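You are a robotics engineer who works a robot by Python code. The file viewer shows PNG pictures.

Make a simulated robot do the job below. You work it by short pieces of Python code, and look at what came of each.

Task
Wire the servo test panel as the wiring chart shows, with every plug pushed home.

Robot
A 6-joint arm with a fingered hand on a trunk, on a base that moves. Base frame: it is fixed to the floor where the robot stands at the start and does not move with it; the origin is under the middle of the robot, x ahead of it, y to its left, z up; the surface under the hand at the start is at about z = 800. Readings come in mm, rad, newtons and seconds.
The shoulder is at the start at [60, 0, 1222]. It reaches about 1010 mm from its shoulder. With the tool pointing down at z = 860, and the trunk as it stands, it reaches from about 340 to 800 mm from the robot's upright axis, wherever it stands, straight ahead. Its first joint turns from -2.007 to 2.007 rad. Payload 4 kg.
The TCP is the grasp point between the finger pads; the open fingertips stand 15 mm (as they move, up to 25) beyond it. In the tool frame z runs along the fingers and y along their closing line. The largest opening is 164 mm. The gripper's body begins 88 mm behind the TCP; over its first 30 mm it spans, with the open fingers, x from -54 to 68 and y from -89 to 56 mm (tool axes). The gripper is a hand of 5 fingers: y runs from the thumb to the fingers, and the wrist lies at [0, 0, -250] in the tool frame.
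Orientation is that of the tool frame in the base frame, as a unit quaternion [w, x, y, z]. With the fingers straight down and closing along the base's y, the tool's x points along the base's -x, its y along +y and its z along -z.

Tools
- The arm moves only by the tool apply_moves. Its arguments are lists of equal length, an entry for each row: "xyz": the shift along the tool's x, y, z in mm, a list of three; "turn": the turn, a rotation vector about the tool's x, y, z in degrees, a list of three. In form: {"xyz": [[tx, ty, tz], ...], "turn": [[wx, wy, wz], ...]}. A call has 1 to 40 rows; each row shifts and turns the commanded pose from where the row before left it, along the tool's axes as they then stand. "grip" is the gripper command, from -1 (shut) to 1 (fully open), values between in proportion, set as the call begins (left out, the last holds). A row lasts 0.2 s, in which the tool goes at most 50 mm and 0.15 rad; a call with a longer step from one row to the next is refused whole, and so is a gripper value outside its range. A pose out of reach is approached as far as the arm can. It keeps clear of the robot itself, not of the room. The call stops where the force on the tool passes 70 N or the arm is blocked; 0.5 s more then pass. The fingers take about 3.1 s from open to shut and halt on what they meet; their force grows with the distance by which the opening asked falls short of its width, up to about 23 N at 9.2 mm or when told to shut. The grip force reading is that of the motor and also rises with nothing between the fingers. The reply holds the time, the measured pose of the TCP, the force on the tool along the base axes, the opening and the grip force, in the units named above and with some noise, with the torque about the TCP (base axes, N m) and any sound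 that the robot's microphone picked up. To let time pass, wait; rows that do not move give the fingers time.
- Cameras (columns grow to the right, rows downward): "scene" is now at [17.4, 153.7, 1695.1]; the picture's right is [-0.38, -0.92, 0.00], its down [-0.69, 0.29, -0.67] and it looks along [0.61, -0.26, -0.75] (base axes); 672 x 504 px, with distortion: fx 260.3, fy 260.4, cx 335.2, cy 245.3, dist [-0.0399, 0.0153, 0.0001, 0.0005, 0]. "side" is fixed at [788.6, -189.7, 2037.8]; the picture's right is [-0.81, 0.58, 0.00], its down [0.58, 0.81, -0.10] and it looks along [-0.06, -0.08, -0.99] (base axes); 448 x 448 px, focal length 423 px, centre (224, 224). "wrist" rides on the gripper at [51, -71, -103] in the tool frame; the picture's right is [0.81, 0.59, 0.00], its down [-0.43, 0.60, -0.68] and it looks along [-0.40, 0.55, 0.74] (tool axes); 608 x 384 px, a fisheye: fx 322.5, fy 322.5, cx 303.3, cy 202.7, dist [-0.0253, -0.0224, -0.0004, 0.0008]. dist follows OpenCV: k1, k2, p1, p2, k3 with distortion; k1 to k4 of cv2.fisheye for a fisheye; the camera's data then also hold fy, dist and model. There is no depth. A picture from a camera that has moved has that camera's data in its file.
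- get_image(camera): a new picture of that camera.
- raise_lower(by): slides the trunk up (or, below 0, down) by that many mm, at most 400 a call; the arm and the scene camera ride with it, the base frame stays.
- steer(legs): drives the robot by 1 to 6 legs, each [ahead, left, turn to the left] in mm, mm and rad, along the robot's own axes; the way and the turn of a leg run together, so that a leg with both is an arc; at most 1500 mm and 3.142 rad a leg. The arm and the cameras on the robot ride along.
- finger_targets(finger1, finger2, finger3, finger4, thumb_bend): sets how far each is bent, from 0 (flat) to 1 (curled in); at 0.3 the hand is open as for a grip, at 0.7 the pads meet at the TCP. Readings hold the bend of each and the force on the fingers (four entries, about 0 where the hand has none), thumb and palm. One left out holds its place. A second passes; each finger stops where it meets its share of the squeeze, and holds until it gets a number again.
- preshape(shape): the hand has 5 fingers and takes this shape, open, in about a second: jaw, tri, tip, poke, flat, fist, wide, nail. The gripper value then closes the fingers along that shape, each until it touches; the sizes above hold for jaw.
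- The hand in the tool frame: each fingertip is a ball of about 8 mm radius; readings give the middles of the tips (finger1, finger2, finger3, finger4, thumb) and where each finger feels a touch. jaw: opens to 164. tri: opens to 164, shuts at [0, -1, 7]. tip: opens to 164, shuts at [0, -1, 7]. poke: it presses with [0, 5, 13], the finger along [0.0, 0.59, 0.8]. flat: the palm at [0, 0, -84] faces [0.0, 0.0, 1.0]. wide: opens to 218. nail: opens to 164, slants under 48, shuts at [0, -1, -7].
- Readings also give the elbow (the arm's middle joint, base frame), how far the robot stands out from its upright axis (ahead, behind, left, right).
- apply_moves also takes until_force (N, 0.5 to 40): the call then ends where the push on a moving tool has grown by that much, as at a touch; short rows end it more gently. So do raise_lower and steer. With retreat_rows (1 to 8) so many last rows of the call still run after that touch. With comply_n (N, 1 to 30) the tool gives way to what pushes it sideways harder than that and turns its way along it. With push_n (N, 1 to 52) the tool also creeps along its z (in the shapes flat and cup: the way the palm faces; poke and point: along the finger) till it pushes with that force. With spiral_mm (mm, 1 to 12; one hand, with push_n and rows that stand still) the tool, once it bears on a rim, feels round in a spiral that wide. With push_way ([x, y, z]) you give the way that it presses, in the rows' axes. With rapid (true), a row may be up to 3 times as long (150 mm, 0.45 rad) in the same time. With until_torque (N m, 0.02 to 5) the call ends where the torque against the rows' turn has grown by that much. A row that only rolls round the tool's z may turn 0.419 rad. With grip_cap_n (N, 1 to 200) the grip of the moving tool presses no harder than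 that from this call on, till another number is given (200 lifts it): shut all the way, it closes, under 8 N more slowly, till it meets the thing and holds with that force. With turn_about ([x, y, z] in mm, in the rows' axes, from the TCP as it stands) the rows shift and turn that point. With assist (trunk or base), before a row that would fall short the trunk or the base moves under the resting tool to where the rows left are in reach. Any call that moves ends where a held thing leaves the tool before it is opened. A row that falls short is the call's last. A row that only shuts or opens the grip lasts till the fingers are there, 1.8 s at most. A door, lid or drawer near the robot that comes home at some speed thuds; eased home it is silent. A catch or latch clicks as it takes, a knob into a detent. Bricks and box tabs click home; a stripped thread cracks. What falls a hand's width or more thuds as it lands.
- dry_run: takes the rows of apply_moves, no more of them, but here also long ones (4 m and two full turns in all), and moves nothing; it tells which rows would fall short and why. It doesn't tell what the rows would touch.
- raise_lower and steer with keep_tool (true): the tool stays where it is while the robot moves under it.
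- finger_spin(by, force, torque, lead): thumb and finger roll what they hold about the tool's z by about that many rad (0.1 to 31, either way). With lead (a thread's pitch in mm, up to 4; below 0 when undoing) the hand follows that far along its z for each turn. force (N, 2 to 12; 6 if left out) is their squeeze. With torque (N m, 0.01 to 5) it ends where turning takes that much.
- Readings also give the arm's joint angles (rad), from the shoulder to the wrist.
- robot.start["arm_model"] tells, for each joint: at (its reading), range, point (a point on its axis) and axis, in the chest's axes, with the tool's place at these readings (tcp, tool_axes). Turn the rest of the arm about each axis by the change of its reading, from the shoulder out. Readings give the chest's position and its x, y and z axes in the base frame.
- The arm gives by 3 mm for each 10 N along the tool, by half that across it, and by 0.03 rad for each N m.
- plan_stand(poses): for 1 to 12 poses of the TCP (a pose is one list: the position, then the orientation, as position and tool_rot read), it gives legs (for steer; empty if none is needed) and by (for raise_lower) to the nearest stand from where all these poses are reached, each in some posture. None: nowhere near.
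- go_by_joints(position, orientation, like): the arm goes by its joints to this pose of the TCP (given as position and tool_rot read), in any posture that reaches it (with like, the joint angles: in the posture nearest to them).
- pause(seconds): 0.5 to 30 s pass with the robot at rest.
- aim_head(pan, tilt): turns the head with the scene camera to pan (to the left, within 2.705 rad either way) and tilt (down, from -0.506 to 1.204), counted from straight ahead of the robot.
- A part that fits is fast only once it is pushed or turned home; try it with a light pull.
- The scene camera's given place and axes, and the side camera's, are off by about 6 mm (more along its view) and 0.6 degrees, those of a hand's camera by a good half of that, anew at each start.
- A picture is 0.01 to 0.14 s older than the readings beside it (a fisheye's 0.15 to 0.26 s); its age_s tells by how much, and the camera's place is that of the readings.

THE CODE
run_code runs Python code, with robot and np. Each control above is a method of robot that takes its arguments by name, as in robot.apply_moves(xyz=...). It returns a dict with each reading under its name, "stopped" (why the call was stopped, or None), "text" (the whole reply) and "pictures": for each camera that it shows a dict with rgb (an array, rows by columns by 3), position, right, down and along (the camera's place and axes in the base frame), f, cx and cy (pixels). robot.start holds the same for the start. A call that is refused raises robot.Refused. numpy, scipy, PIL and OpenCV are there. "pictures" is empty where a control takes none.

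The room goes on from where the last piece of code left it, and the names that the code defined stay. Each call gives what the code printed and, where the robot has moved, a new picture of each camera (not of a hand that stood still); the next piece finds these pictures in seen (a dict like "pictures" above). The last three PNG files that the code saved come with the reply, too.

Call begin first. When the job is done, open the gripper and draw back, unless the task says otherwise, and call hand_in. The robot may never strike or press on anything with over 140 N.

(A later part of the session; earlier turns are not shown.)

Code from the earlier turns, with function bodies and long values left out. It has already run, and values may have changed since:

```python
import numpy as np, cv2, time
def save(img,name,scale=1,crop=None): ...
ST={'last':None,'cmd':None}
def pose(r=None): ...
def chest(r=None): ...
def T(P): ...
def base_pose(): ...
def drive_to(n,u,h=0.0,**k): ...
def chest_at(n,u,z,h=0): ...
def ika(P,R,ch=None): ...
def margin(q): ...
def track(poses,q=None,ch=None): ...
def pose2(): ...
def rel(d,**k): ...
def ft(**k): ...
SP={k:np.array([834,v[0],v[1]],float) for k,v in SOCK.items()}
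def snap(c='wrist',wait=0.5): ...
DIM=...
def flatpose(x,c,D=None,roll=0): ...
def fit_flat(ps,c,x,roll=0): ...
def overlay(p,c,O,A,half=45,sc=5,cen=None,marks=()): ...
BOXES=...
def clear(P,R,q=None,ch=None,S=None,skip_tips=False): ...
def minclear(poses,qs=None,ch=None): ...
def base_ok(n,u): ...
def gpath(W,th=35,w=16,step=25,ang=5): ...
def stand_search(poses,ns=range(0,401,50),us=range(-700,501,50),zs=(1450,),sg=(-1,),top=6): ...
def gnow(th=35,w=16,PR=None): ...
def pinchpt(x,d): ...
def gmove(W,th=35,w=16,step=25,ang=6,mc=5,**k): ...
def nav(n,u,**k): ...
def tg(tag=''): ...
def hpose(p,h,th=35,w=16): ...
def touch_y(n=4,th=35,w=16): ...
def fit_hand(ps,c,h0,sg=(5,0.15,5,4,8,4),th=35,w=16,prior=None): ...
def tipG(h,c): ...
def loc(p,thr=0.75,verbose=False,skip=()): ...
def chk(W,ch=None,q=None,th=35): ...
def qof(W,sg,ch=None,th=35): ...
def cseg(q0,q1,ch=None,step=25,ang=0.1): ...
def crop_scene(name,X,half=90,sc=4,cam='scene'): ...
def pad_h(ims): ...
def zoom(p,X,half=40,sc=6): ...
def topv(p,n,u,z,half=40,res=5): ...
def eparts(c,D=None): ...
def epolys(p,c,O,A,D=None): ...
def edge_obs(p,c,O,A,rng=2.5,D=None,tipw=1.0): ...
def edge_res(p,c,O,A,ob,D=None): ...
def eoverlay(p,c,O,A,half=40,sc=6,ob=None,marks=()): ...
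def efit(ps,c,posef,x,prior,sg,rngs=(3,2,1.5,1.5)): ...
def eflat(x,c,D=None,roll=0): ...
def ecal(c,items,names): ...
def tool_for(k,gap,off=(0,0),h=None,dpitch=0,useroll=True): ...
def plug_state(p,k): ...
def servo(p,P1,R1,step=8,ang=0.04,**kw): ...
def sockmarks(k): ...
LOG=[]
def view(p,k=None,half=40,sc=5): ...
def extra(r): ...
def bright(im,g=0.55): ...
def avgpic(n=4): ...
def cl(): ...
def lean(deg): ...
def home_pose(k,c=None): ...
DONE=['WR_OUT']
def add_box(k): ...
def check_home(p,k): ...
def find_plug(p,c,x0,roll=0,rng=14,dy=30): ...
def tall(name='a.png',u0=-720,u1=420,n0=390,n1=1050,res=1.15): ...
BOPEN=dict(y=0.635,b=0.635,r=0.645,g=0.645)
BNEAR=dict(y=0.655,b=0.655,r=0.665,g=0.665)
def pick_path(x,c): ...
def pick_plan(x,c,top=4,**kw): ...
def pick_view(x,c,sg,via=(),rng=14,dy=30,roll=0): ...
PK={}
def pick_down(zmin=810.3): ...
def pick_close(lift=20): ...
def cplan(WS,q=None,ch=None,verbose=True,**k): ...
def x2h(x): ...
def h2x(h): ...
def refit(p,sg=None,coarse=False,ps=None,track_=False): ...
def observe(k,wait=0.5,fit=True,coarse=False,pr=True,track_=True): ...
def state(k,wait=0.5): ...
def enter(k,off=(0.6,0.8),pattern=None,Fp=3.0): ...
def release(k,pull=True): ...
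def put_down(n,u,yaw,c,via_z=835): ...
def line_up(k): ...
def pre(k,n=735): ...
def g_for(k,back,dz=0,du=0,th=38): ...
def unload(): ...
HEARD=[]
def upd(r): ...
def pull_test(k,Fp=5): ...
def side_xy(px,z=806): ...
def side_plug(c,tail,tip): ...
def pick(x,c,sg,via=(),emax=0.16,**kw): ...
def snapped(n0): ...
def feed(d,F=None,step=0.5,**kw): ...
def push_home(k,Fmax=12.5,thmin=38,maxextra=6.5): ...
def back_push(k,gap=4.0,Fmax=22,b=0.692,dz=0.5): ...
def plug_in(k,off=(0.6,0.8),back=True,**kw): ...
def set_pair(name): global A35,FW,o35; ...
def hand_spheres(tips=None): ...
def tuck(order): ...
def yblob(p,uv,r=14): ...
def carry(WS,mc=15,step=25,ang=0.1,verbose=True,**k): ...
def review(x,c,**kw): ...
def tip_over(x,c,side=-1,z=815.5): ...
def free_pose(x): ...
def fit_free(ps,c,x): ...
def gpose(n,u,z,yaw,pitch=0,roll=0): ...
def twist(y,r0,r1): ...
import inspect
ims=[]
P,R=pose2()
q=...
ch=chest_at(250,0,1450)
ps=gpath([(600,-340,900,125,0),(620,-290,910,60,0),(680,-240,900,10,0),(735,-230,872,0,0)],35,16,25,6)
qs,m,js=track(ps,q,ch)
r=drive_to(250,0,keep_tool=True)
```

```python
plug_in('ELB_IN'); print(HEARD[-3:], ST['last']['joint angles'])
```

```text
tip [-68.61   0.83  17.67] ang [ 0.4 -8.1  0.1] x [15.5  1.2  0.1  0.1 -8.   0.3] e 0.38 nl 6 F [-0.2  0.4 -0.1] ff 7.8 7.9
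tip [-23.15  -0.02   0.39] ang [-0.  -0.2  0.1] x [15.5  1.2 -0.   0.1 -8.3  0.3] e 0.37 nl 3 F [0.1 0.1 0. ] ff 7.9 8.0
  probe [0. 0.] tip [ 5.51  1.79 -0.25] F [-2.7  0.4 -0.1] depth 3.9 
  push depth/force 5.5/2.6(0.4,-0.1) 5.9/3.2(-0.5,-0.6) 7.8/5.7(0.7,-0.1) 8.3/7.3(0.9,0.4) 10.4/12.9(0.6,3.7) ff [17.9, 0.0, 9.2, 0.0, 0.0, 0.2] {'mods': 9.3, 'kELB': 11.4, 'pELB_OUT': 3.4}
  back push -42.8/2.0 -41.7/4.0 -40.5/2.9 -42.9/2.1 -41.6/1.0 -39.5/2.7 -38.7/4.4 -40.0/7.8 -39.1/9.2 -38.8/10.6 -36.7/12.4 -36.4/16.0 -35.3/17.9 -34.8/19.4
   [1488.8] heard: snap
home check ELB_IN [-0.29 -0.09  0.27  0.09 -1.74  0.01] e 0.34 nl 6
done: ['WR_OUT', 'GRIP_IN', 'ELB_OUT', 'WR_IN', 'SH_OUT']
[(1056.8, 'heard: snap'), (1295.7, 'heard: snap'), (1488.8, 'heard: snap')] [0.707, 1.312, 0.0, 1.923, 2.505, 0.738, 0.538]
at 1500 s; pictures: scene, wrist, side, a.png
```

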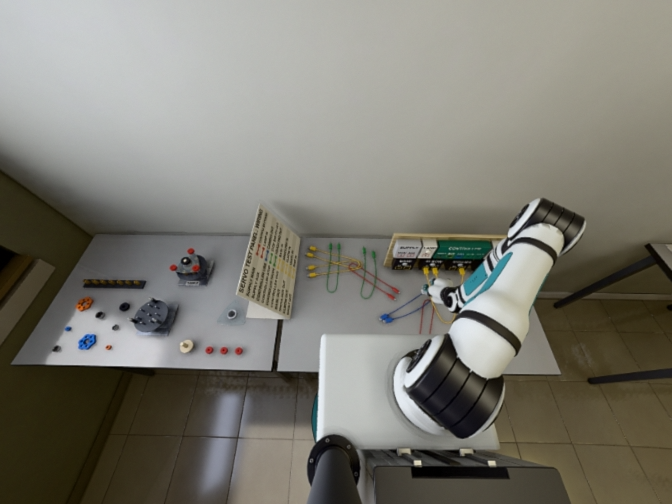

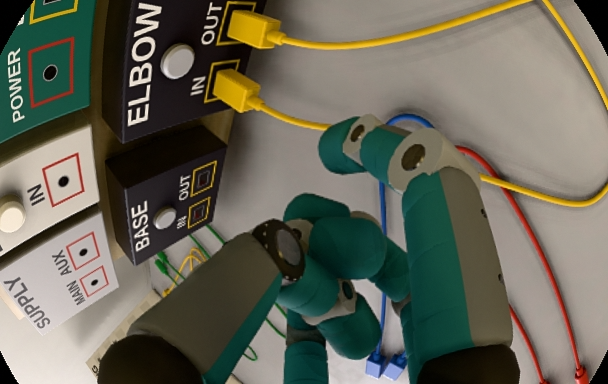

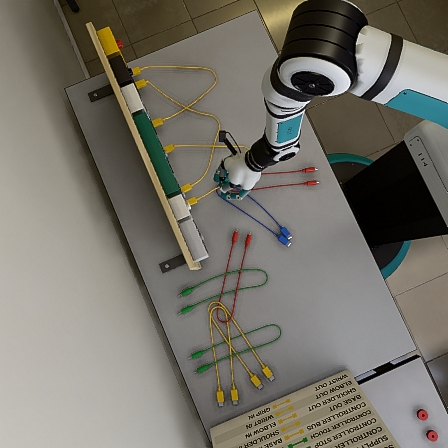

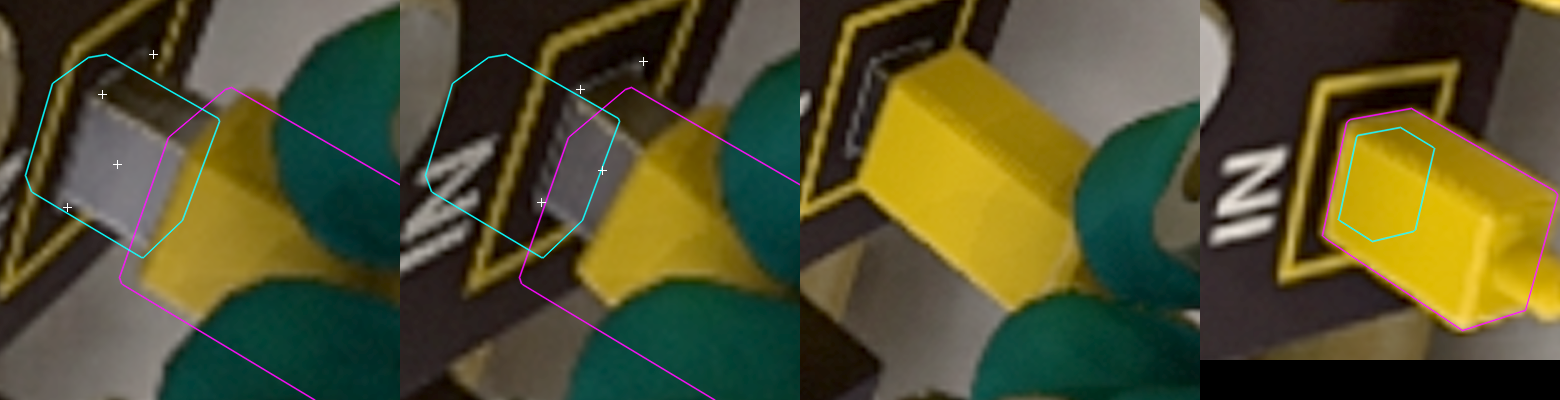

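```python
DONE.append('ELB_IN'); add_box('ELB_IN')
tips=LOG[-1]['tips']; S=hand_spheres(tips)
for th in (35,38,45):
  for back in (17,21):
    P,R=g_for('SH_IN',back,th=th); X=np.array([T(P+R@s[:3]) for s in S])-SP['SH_IN']
    out=[]
    for du in (-40,40):
        for hw,hh in((8.5,6),(6,6)):
            d=np.abs(X-[-13.5,du,0])-[13.5,hw,hh]; dd=np.linalg.norm(np.maximum(d,0),axis=1)-S[:,3]; out.append((du,round(dd.min(),1),int(dd.argmin())))
    print(th,back,out)
print(np.round(X[:20],1))
```

```text
35 17 [(-40, np.float64(0.7), 2), (-40, np.float64(2.9), 2), (40, np.float64(-1.0), 20), (40, np.float64(1.0), 20)]
35 21 [(-40, np.float64(2.6), 2), (-40, np.float64(4.4), 2), (40, np.float64(0.7), 20), (40, np.float64(2.4), 20)]
38 17 [(-40, np.float64(0.6), 2), (-40, np.float64(2.8), 2), (40, np.float64(-1.3), 20), (40, np.float64(0.8), 20)]
38 21 [(-40, np.float64(2.7), 2), (-40, np.float64(4.5), 2), (40, np.float64(0.7), 20), (40, np.float64(2.4), 20)]
45 17 [(-40, np.float64(0.5), 2), (-40, np.float64(2.7), 2), (40, np.float64(-1.6), 20), (40, np.float64(0.6), 20)]
45 21 [(-40, np.float64(3.0), 2), (-40, np.float64(4.8), 2), (40, np.float64(1.0), 20), (40, np.float64(2.6), 20)]
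[[ -25.1  -12.7   -1.3]
 [ -30.   -18.4    3.2]
 [ -35.1  -24.3    7.9]
 [ -40.   -30.    12.5]
 [ -47.6  -34.3   18. ]
 [ -55.3  -38.8   23.7]
 [ -62.9  -43.2   29.2]
 [ -75.4  -43.6   41.5]
 [ -88.4  -44.    54.2]
 [ -31.4   -0.1   19.3]
 [ -36.9   -0.    15.8]
 [ -42.6    0.    12.1]
 [ -48.2    0.1    8.6]
 [ -58.6    0.1    9.7]
 [ -69.4    0.2   10.8]
 [ -79.8    0.2   12. ]
 [ -94.3    0.2   22.4]
 [-109.2    0.3   33.2]
 [ -21.5   15.7    0.7]
 [ -27.6   20.9    4.5]]
at 1500 s; pictures: none, as the robot has not moved
```

```python
gmove([(720,-220,930,0)])
xg1=np.array([1000,175,0.]); pick_plan(xg1,'g')
carry([((760,0,1000,0),-1)])
```

```text
here 0.22 250.86780425981263 -2.5287913833159554 1450.9 0.61 0.22 [-0.39, 1.5, 0.0, 1.17, -2.01, 0.24, -0.17] [-0.32, 1.37, 0.0, 1.33, -2.25, 0.23, 0.01]
0.37 350 -50 1450 0.44 0.39 [-0.55, 1.4, 0.0, 1.45, -2.25, 0.39, 0.23] [-0.48, 1.28, 0.0, 1.61, -2.4, 0.4, 0.33]
0.36 400 -100 1450 0.56 0.44 [-0.69, 1.39, 0.0, 1.5, -2.12, 0.44, 0.24] [-0.62, 1.26, 0.0, 1.67, -2.27, 0.45, 0.35]
0.36 400 -150 1450 0.8 0.42 [-0.76, 1.43, 0.0, 1.37, -1.86, 0.42, 0.03] [-0.71, 1.29, 0.0, 1.56, -2.04, 0.43, 0.17]
0.35 400 -200 1450 0.98 0.42 [-0.82, 1.48, 0.0, 1.22, -1.58, 0.43, -0.21] [-0.78, 1.33, 0.0, 1.44, -1.77, 0.42, -0.04]
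{'table': 1.5}
carry 72 rows margin 0.28 {'mods': 39.0} yaw 4..360 pitch -0..42 q [-0.01  0.97  2.28  0.01 -0.72 -2.51]
at 1520 s; pictures: scene, wrist, side
```

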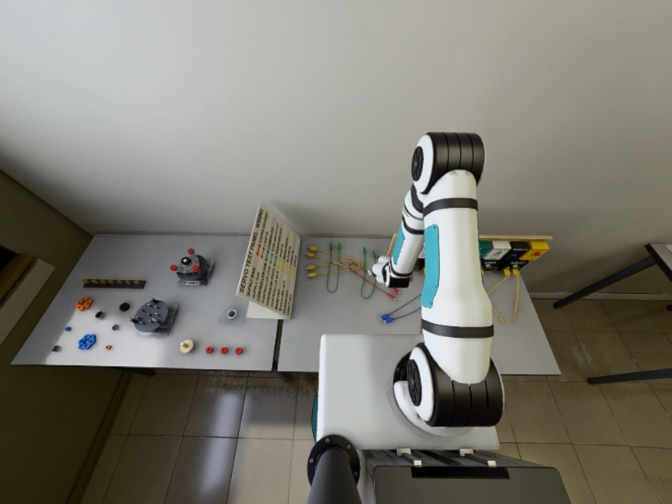

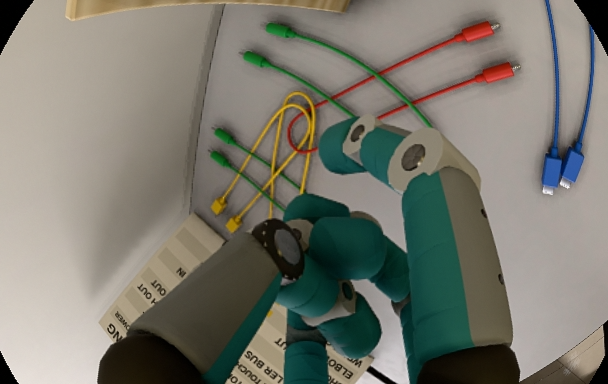

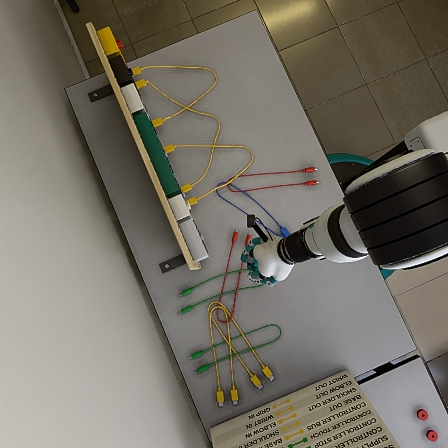

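```python
print([base_ok(*a) for a in [(350,0),(350,100),(400,100),(400,150),(300,150),(350,200)]])
gmove([(760,60,960,0)])
nav(350,50)
ims=[]
for W in [(860,150,860,0),(880,260,860,0)]:
    gmove([W]); p=snap(); ims.append(topv(p,880,W[1]-60,804,half=80,res=4))
save(pad_h(ims),'a.png')
```

```text
[False, False, False, False, False, False]
Traceback (most recent call last):
  File "code118", line 4, in <module>
    nav(350,50)
    ~~~^^^^^^^^
  File "code35", line 19, in nav
    raise PathErr('no way')
PathErr: no way
at 1521 s; pictures: scene, wrist, side
```

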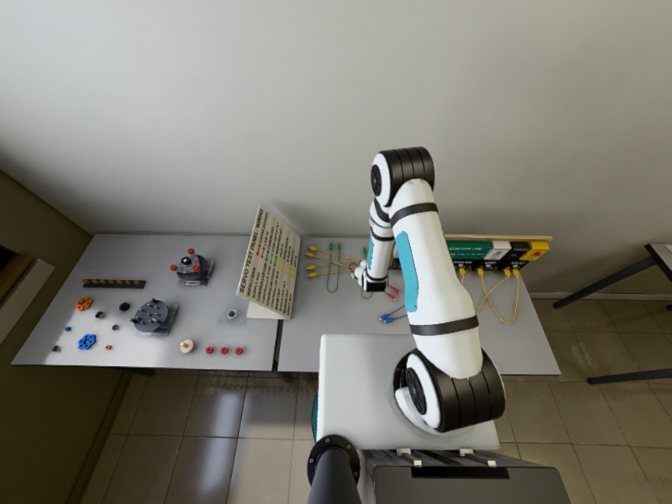

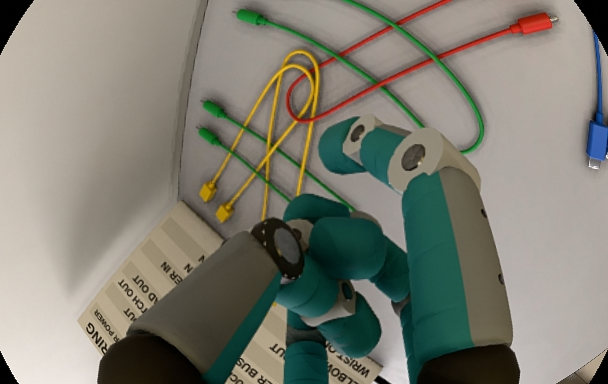

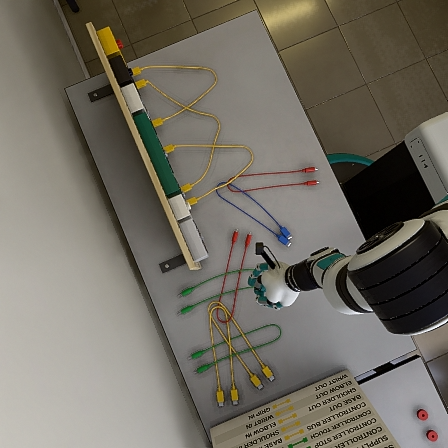

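```python
for n in range(400,49,-50): print(n,''.join('#' if base_ok(n,u) else '.' for u in range(-700,501,50)))
print('    ',list(range(-700,501,50)))
ims=[]
for W in [(830,140,865,0),(840,240,865,0)]:
    gmove([W]); p=snap(); ims.append(topv(p,870,W[1]-45,804,half=90,res=4))
save(pad_h(ims),'a.png')
```

```text
400 .........#####...........
350 .........#####...........
300 ........######...........
250 ........#######..........
200 .......#########.........
150 ......###########........
100 ....##############.......
50 #########################
     [-700, -650, -600, -550, -500, -450, -400, -350, -300, -250, -200, -150, -100, -50, 0, 50, 100, 150, 200, 250, 300, 350, 400, 450, 500]
at 1525 s; pictures: scene, wrist, side, a.png
```

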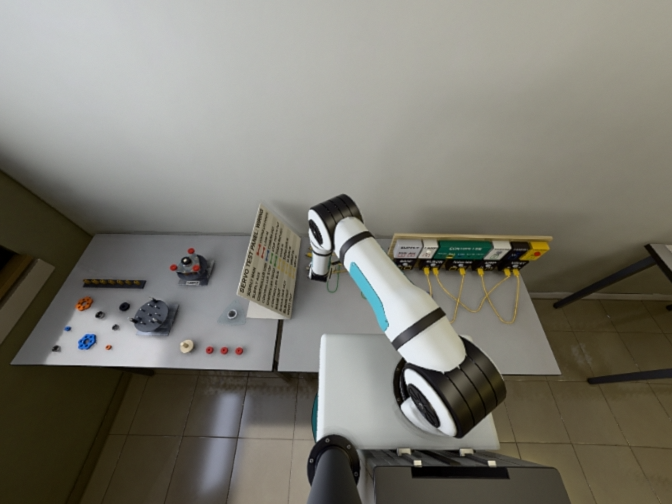

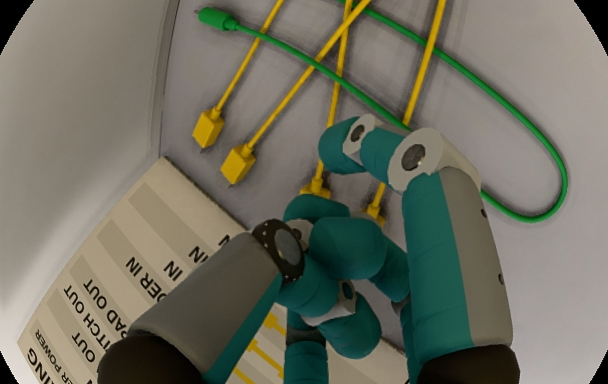

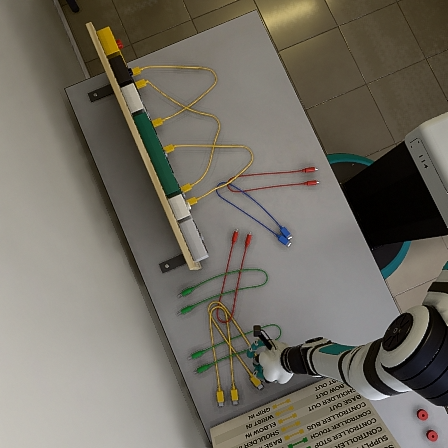

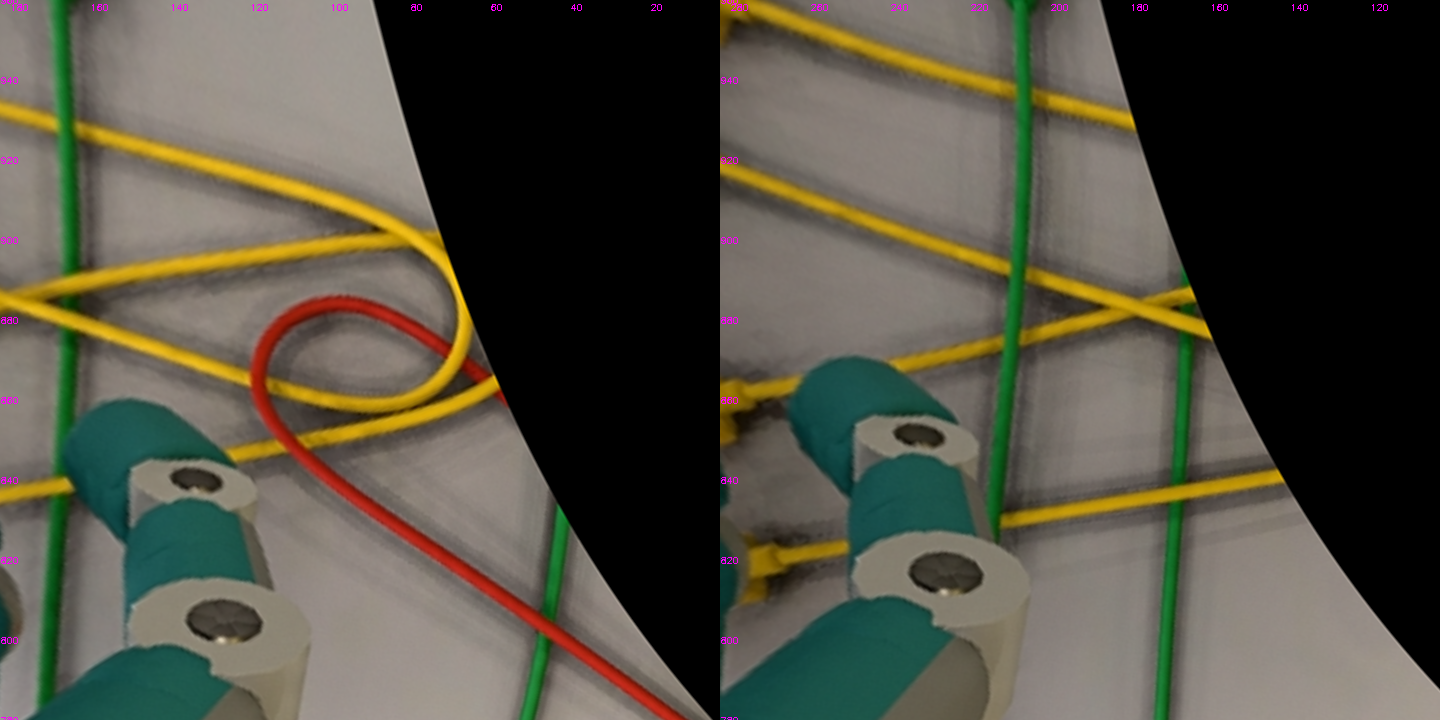

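```python
gmove([(800,200,940,0)])
xg=np.array([1000,215,0.]); pick_plan(xg,'g',top=6)
print(BOXES.keys(), BOXES['wall'], BOXES['chart'])
```

```text
here 0.23 250.75821330069382 1.3335899833643696 1449.9 0.85 0.23 [-0.44, 1.53, 0.0, 1.1, -1.75, 0.25, -0.38] [-0.38, 1.39, 0.0, 1.28, -2.01, 0.24, -0.17]
0.37 400 -50 1450 0.52 0.45 [-0.67, 1.38, 0.0, 1.52, -2.17, 0.45, 0.28] [-0.61, 1.26, 0.0, 1.69, -2.32, 0.46, 0.38]
0.36 400 -100 1450 0.75 0.43 [-0.75, 1.42, 0.0, 1.4, -1.91, 0.43, 0.08] [-0.69, 1.29, 0.0, 1.58, -2.09, 0.43, 0.21]
0.36 400 -150 1450 0.98 0.42 [-0.81, 1.47, 0.0, 1.25, -1.63, 0.43, -0.16] [-0.76, 1.32, 0.0, 1.46, -1.83, 0.42, 0.0]
0.35 400 -200 1450 0.9 0.44 [-0.87, 1.54, 0.0, 1.07, -1.35, 0.47, -0.42] [-0.83, 1.38, 0.0, 1.32, -1.56, 0.44, -0.23]
0.35 350 -50 1450 0.62 0.38 [-0.61, 1.43, 0.0, 1.37, -2.04, 0.38, 0.08] [-0.55, 1.3, 0.0, 1.54, -2.21, 0.38, 0.2]
0.34 350 -100 1450 0.89 0.37 [-0.69, 1.47, 0.0, 1.24, -1.75, 0.38, -0.16] [-0.63, 1.33, 0.0, 1.44, -1.95, 0.37, 0.0]
{'table': 1.5}
Traceback (most recent call last):
  File "code120", line 4, in <module>
    print(BOXES.keys(), BOXES['wall'], BOXES['chart'])
                                       ~~~~~^^^^^^^^^
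KeyError: 'chart'
at 1526 s; pictures: scene, wrist, side
```

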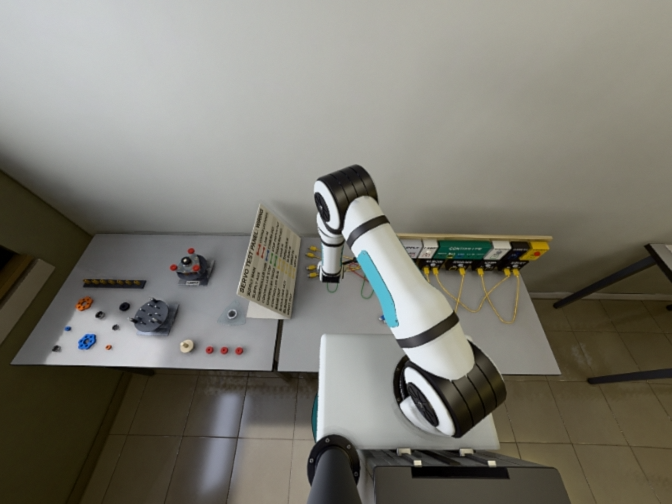

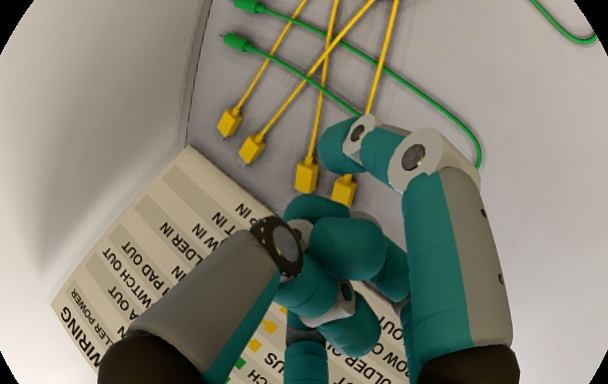

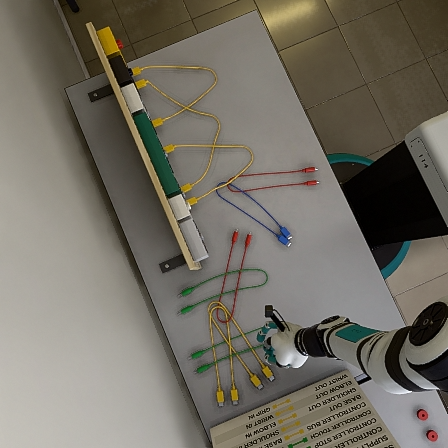

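```python
gmove([(760,150,980,0)]); nav(350,-55)
print(gnow(),ST['last']['joint angles'])
W=pick_path(xg,'g')
cplan([((820,150,1000,0),1),(W[0],1)])
```

```text
base (array([348.53, -53.75]), np.float64(0.0013117900659899706)) None
[860.32  97.19 981.15  -0.01   0.06   0.05] [-0.452, 1.023, 0.0, 2.159, 0.428, -0.648, -2.48]
carry 36 rows margin 0.34 {'board': 39.9} yaw -1..-0 pitch -0..25 q [-0.61  1.33  1.45 -1.99  0.37  0.03]
at 1529 s; pictures: scene, wrist, side
```

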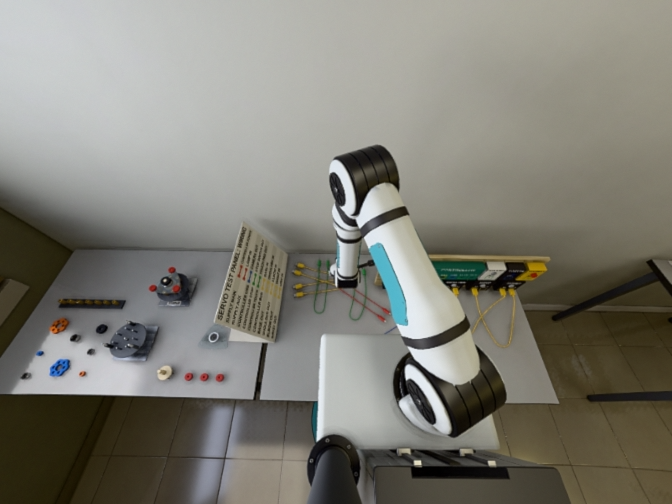

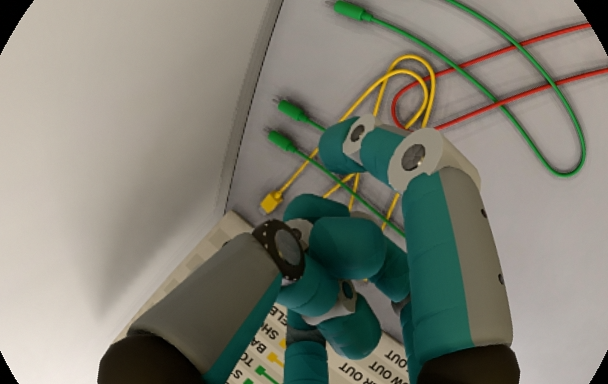

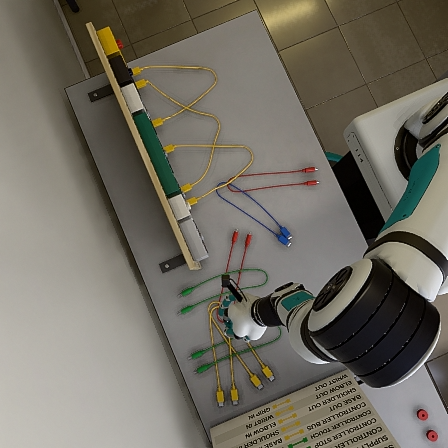

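```python
a=pick_view(xg,'g',1,via=[((820,150,1000,0),1)]); p1=PK['p']; x=PK['x']
g=pinchpt(x,16); gmove([(g[0]-15,g[1]+50,850,x[2])]); p2=snap()
save(pad_h([a,overlay(p2,'g',*flatpose(x,'g'),half=55,sc=4),zoom(p1,(x[0]-5,x[1],806),40,6)]),'a.png'); print(cl())
```

```text
carry 34 rows margin 0.34 {} yaw -1..-0 pitch -0..25 q [-0.61  1.33  1.45 -1.99  0.37  0.03]
plug [992.61 209.19   1.07] res 0.16
(c, items, names, fitz=False)
{}
at 1542 s; pictures: scene, wrist, side, a.png
```

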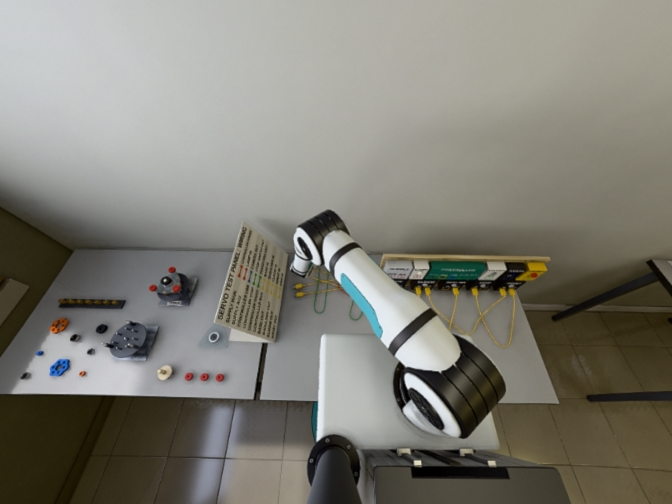

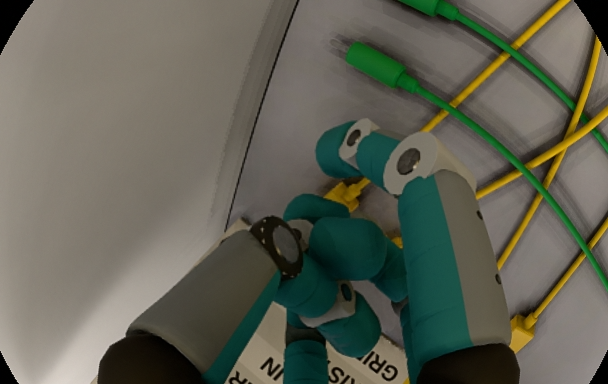

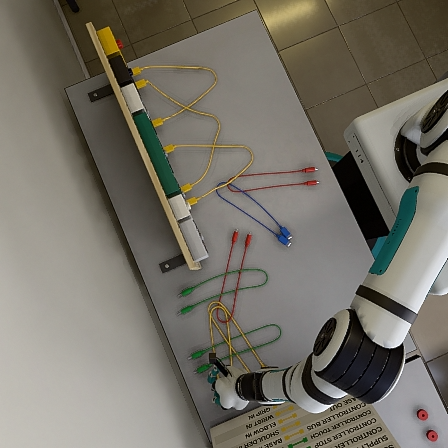

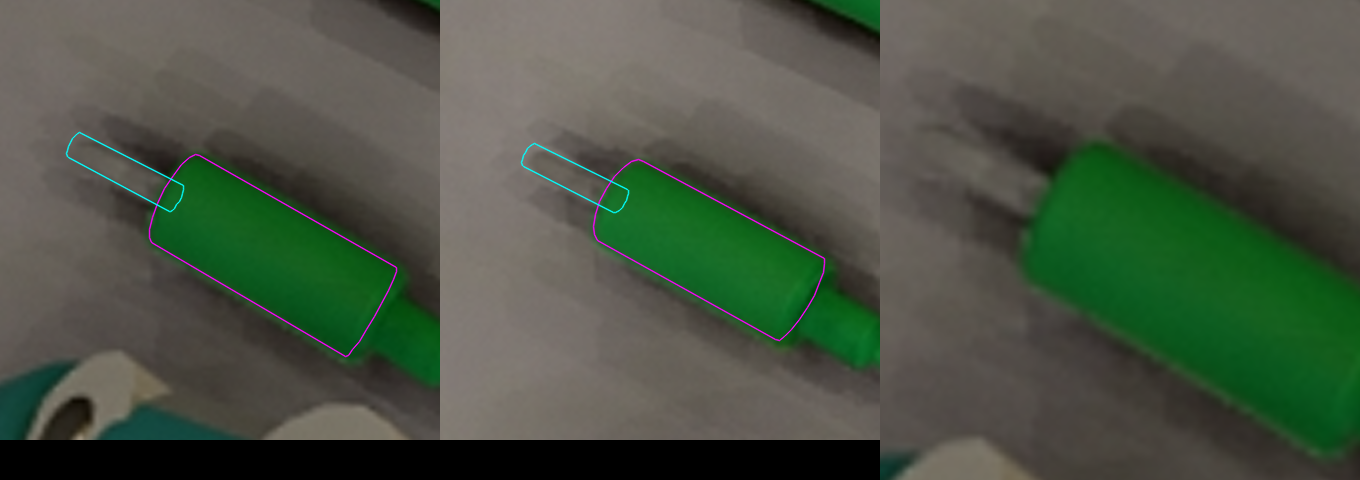

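```python
DIM['g'].update(L=27.5,W=13.1,H=13.1,rr=3.67,tl=12.0)
x,e,_=fit_flat([p1,p2],'g',x); print(x,e); PK['x']=x
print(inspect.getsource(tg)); 
ims=[]
try:
    ims.append(pick_down()); P,R=pose(); print('tips',[T(P+R@np.array(a)).round(1) for a in np.array(ST['last']['fingertips'])[[0,2]]])
    ft(finger1=0.665,finger3=0.665); P,R=pose(); print('tips',[T(P+R@np.array(a)).round(1) for a in np.array(ST['last']['fingertips'])[[0,2]]],ST['last']['touch'])
    ims.append(zoom(snap(),(300,170),55,4))
finally: save(pad_h(ims),'a.png')
```

```text
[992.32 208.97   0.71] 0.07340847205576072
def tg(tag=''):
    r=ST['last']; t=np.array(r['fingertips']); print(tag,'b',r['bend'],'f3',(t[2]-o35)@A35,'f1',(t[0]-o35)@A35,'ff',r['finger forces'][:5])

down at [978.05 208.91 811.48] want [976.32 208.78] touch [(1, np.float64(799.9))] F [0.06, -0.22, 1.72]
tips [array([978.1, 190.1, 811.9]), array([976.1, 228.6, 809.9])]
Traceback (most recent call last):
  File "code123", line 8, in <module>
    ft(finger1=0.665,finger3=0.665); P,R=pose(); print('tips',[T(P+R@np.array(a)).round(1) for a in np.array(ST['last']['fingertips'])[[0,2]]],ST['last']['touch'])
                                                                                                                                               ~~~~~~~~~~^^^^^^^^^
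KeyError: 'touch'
at 1552 s; pictures: scene, wrist, side, a.png
```

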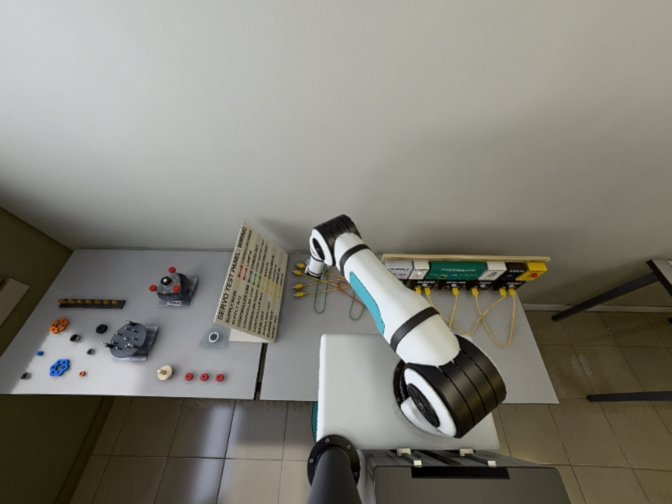

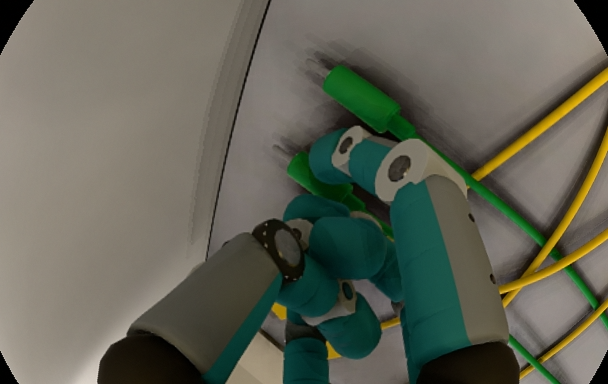

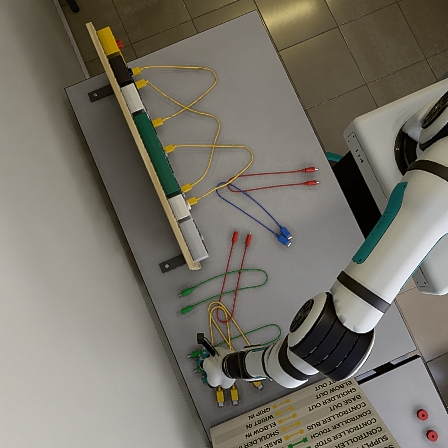

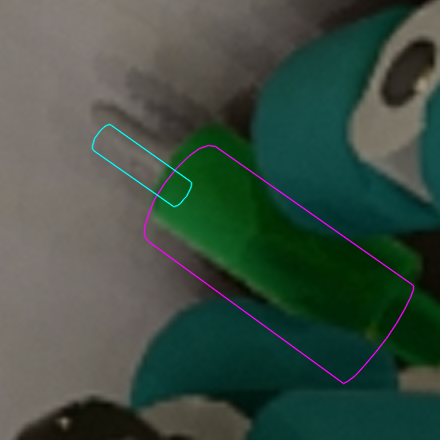

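```python
def tipz(n=4):
    o=[]
    for i in range(n):
        r=upd(robot.pause(seconds=0.5)); P,R=pose(); o.append([T(P+R@np.array(a)) for a in np.array(r['fingertips'])[[0,2]]])
    print('tips',np.mean(o,0).round(1).tolist(),'b',r['bend'][:3],'touch',r.get('touch'),'F',r['mean force'],'g',gnow()[:3])
tipz(); tg()
```

```text
tips [[977.9, 194.1, 811.9], [978.2, 223.8, 810.8]] b [0.66, 0.8, 0.66] touch None F [0.15, 0.11, -0.02] g [977.04 208.89 811.19]
 b [0.66, 0.8, 0.66, 0.93, 1.0] f3 [ 0.66 14.99 -0.27] f1 [ -0.05 -14.63   0.94] ff [0.0, 0.0, 0.0, 0.1, 0.0]
at 1554 s; pictures: scene, wrist, side
```

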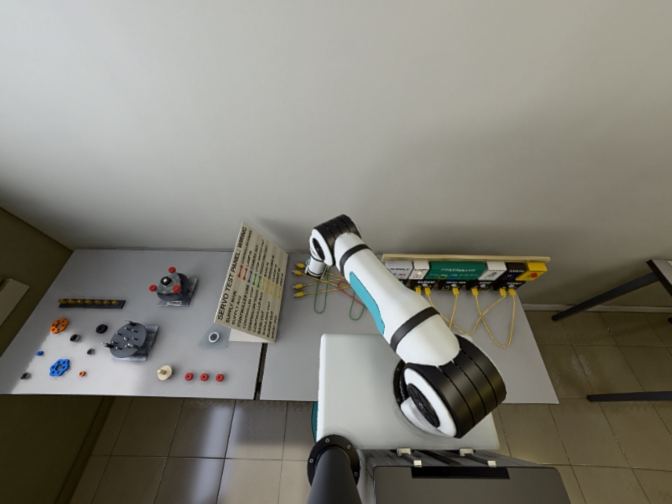

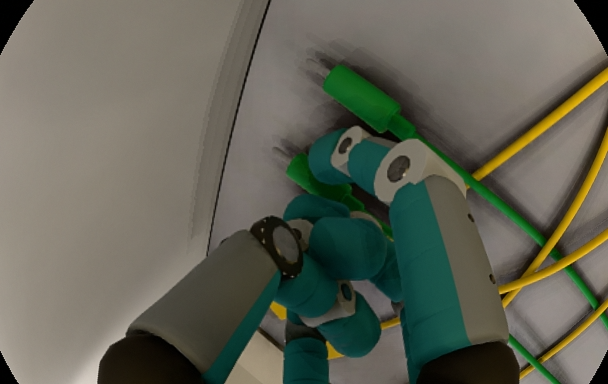

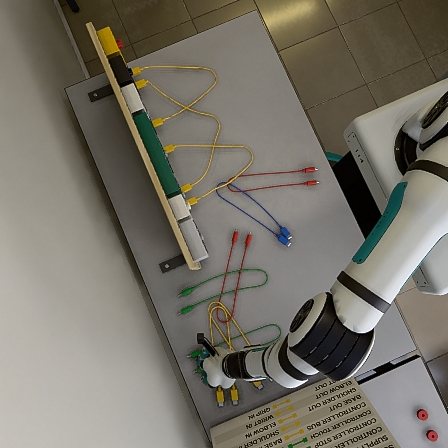

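```python
im=[zoom(snap(),(300,170),55,4)]
ft(finger1=0.8,finger3=0.8); tipz(2); tg(); im.append(zoom(snap(),(300,170),55,4))
r=rel([0,0,20],step=5); tipz(2); tg(); ty=touch_y(5); print(ty); im.append(zoom(snap(),(300,170),55,4))
save(pad_h(im),'a.png')
```

```text
tips [[979.8, 199.0, 815.9], [979.9, 217.1, 814.9]] b [0.7, 0.8, 0.71] touch [[8.1, 0.1, 10.9], None, [-1.3, 6.7, 11.1], None, None] F [0.25, -0.1, 0.4] g [977.02 208.8  811.17]
 b [0.7, 0.8, 0.71, 0.94, 1.0] f3 [2.26 8.34 3.9 ] f1 [ 1.87 -9.79  4.97] ff [7.2, 0.0, 7.1, 0.0, 0.0]
tips [[980.3, 199.5, 836.8], [980.4, 217.6, 835.8]] b [0.7, 0.8, 0.71] touch [[8.4, -0.1, 10.8], None, [-2.4, 7.2, 10.8], None, None] F [-0.08, -0.19, 0.1] g [977.73 209.46 831.67]
 b [0.7, 0.8, 0.71, 0.93, 1.0] f3 [2.26 8.34 3.9 ] f1 [ 1.87 -9.79  4.97] ff [7.2, 0.0, 7.0, 0.0, 0.0]
[[ 2.95 -6.15 -3.72]
 [ 3.22  5.75 -3.34]]
at 1561 s; pictures: scene, wrist, side, a.png
```

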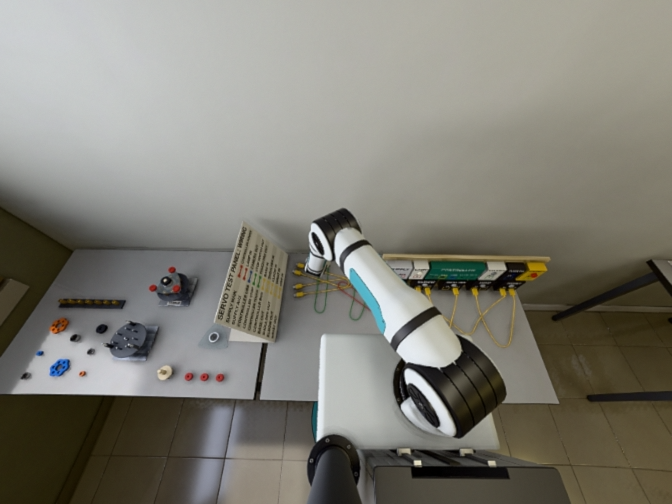

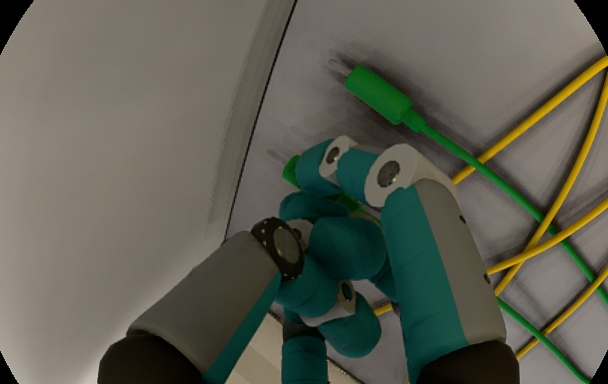

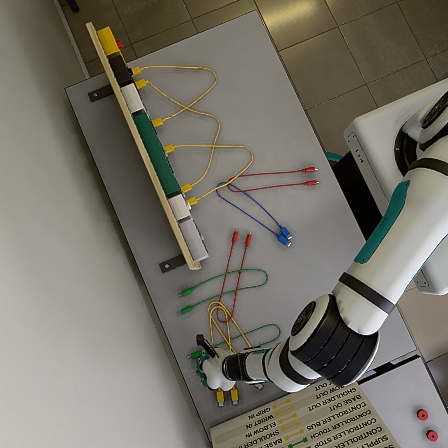

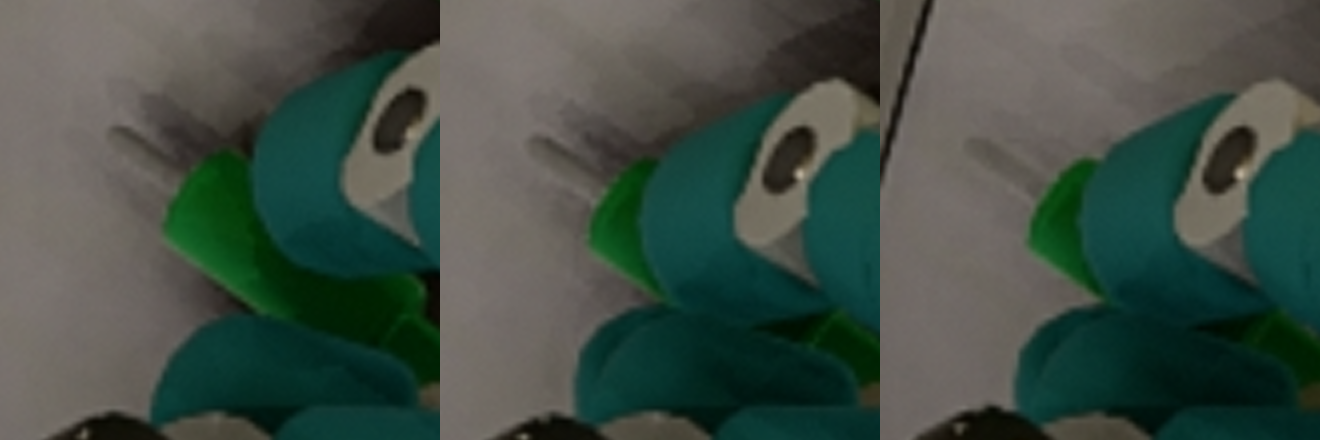

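```python
gmove([(960,212,880,0),(915,220,950,0),(850,230,1010,-20)],step=12); tg()
nav(230,-55); print(gnow()); tg(); tall(u0=-200,res=1.6)
```

```text
b [0.7, 0.8, 0.71, 0.94, 1.0] f3 [2.26 8.34 3.9 ] f1 [ 1.87 -9.79  4.97] ff [7.1, 0.0, 6.9, 0.0, 0.1]
base (array([231.92, -53.11]), np.float64(-0.0034926466528974187)) None
[ 735.4   226.72 1012.23  -20.5     0.01   -0.1 ]
 b [0.7, 0.8, 0.71, 0.94, 1.0] f3 [2.26 8.34 3.9 ] f1 [ 1.87 -9.79  4.97] ff [7.2, 0.1, 7.0, 0.1, 0.0]
at 1567 s; pictures: scene, wrist, side, a.png
```

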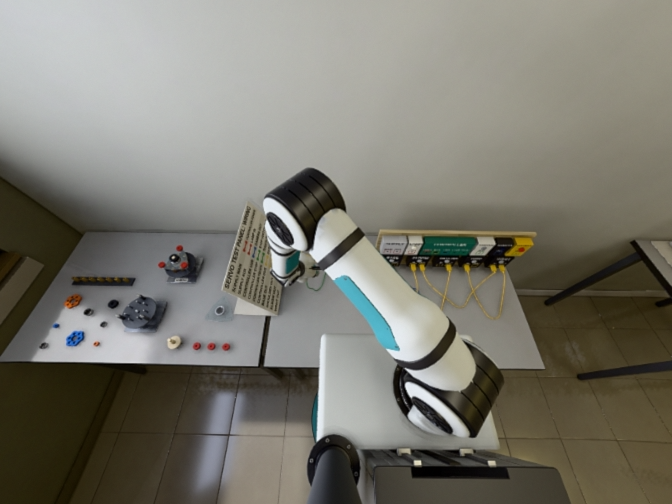

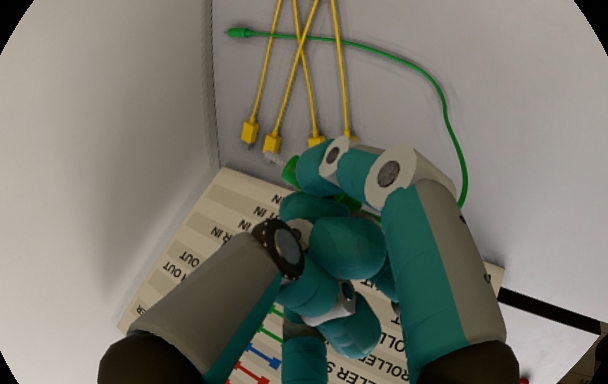

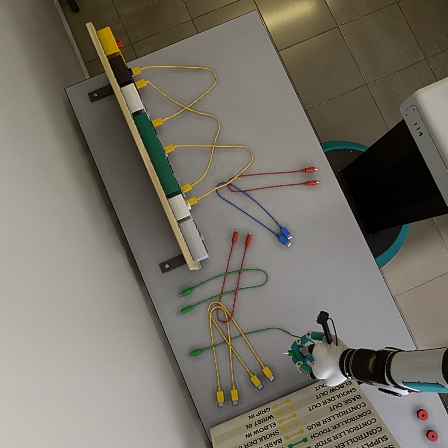

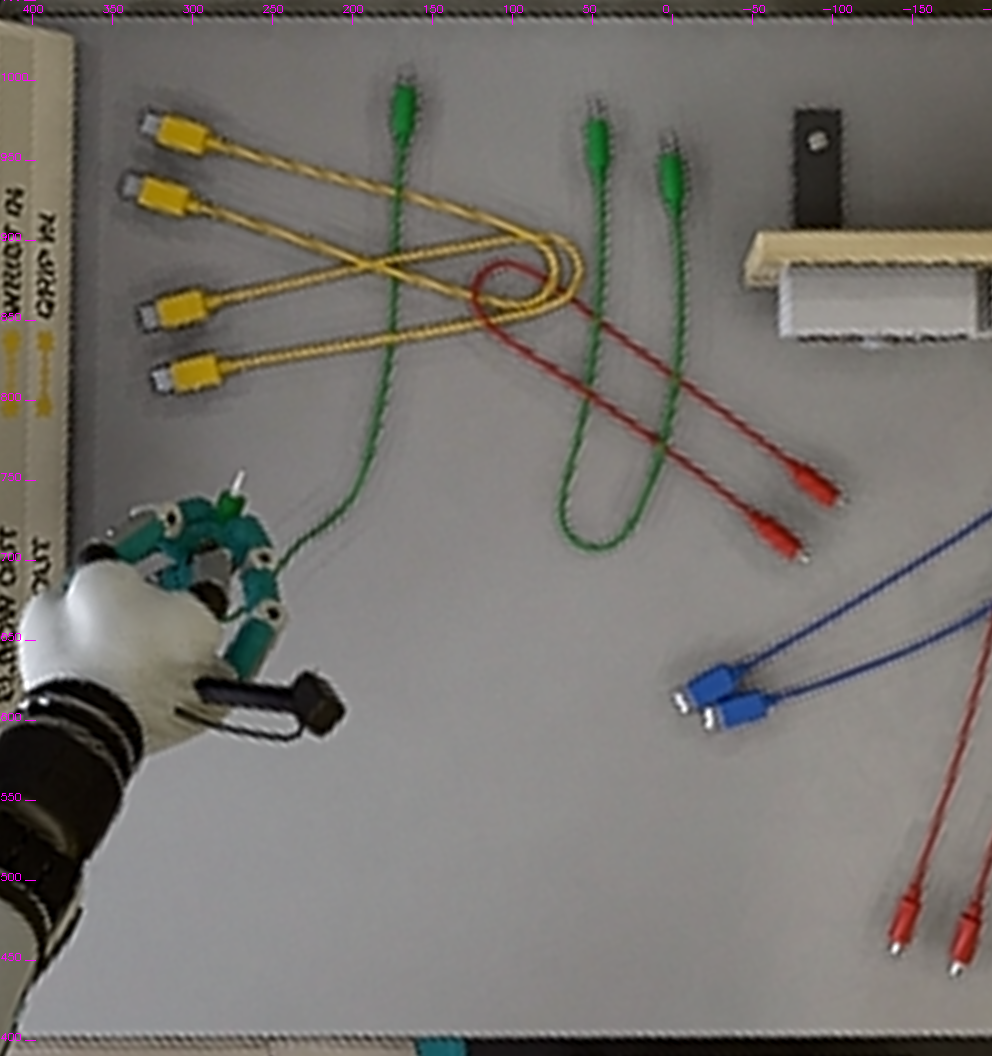

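```python
gmove([(730,200,960,-30)]); nav(100,-40); print(gnow(),ST['last']['joint angles'])
def lay(n,u,yaw,c,z=832):
    g=gnow(); gmove([(n,u,max(z,(g[2]+z)/2),yaw),(n,u,z,yaw),(n,u,822,yaw)],step=10,yaw0=g[3]+360*np.round((yaw-g[3])/360))
    r=rel([0,0,-14],step=1,until_force=1.4); print('put at',gnow()[:4],'stopped' if r['stopped'] else 'no touch'); rel([0,0,0.8])
    ft(finger1=BNEAR[c],finger3=BNEAR[c]); ft(finger1=BOPEN[c],finger3=BOPEN[c]); rel([0,0,35],step=7)
lay(560,150,-50,'g'); tall(u0=-200,res=1.6)
```

```text
base (array([ 97.21, -40.99]), np.float64(-0.002277768507700506)) None
[594.28 211.89 959.7  -29.74  -0.33  -0.07] [-0.808, 1.14, 0.0, 1.812, -1.545, 0.593, 0.298]
put at [560.62 151.42 811.61 -49.98] stopped
at 1581 s; pictures: scene, wrist, side, a.png
```

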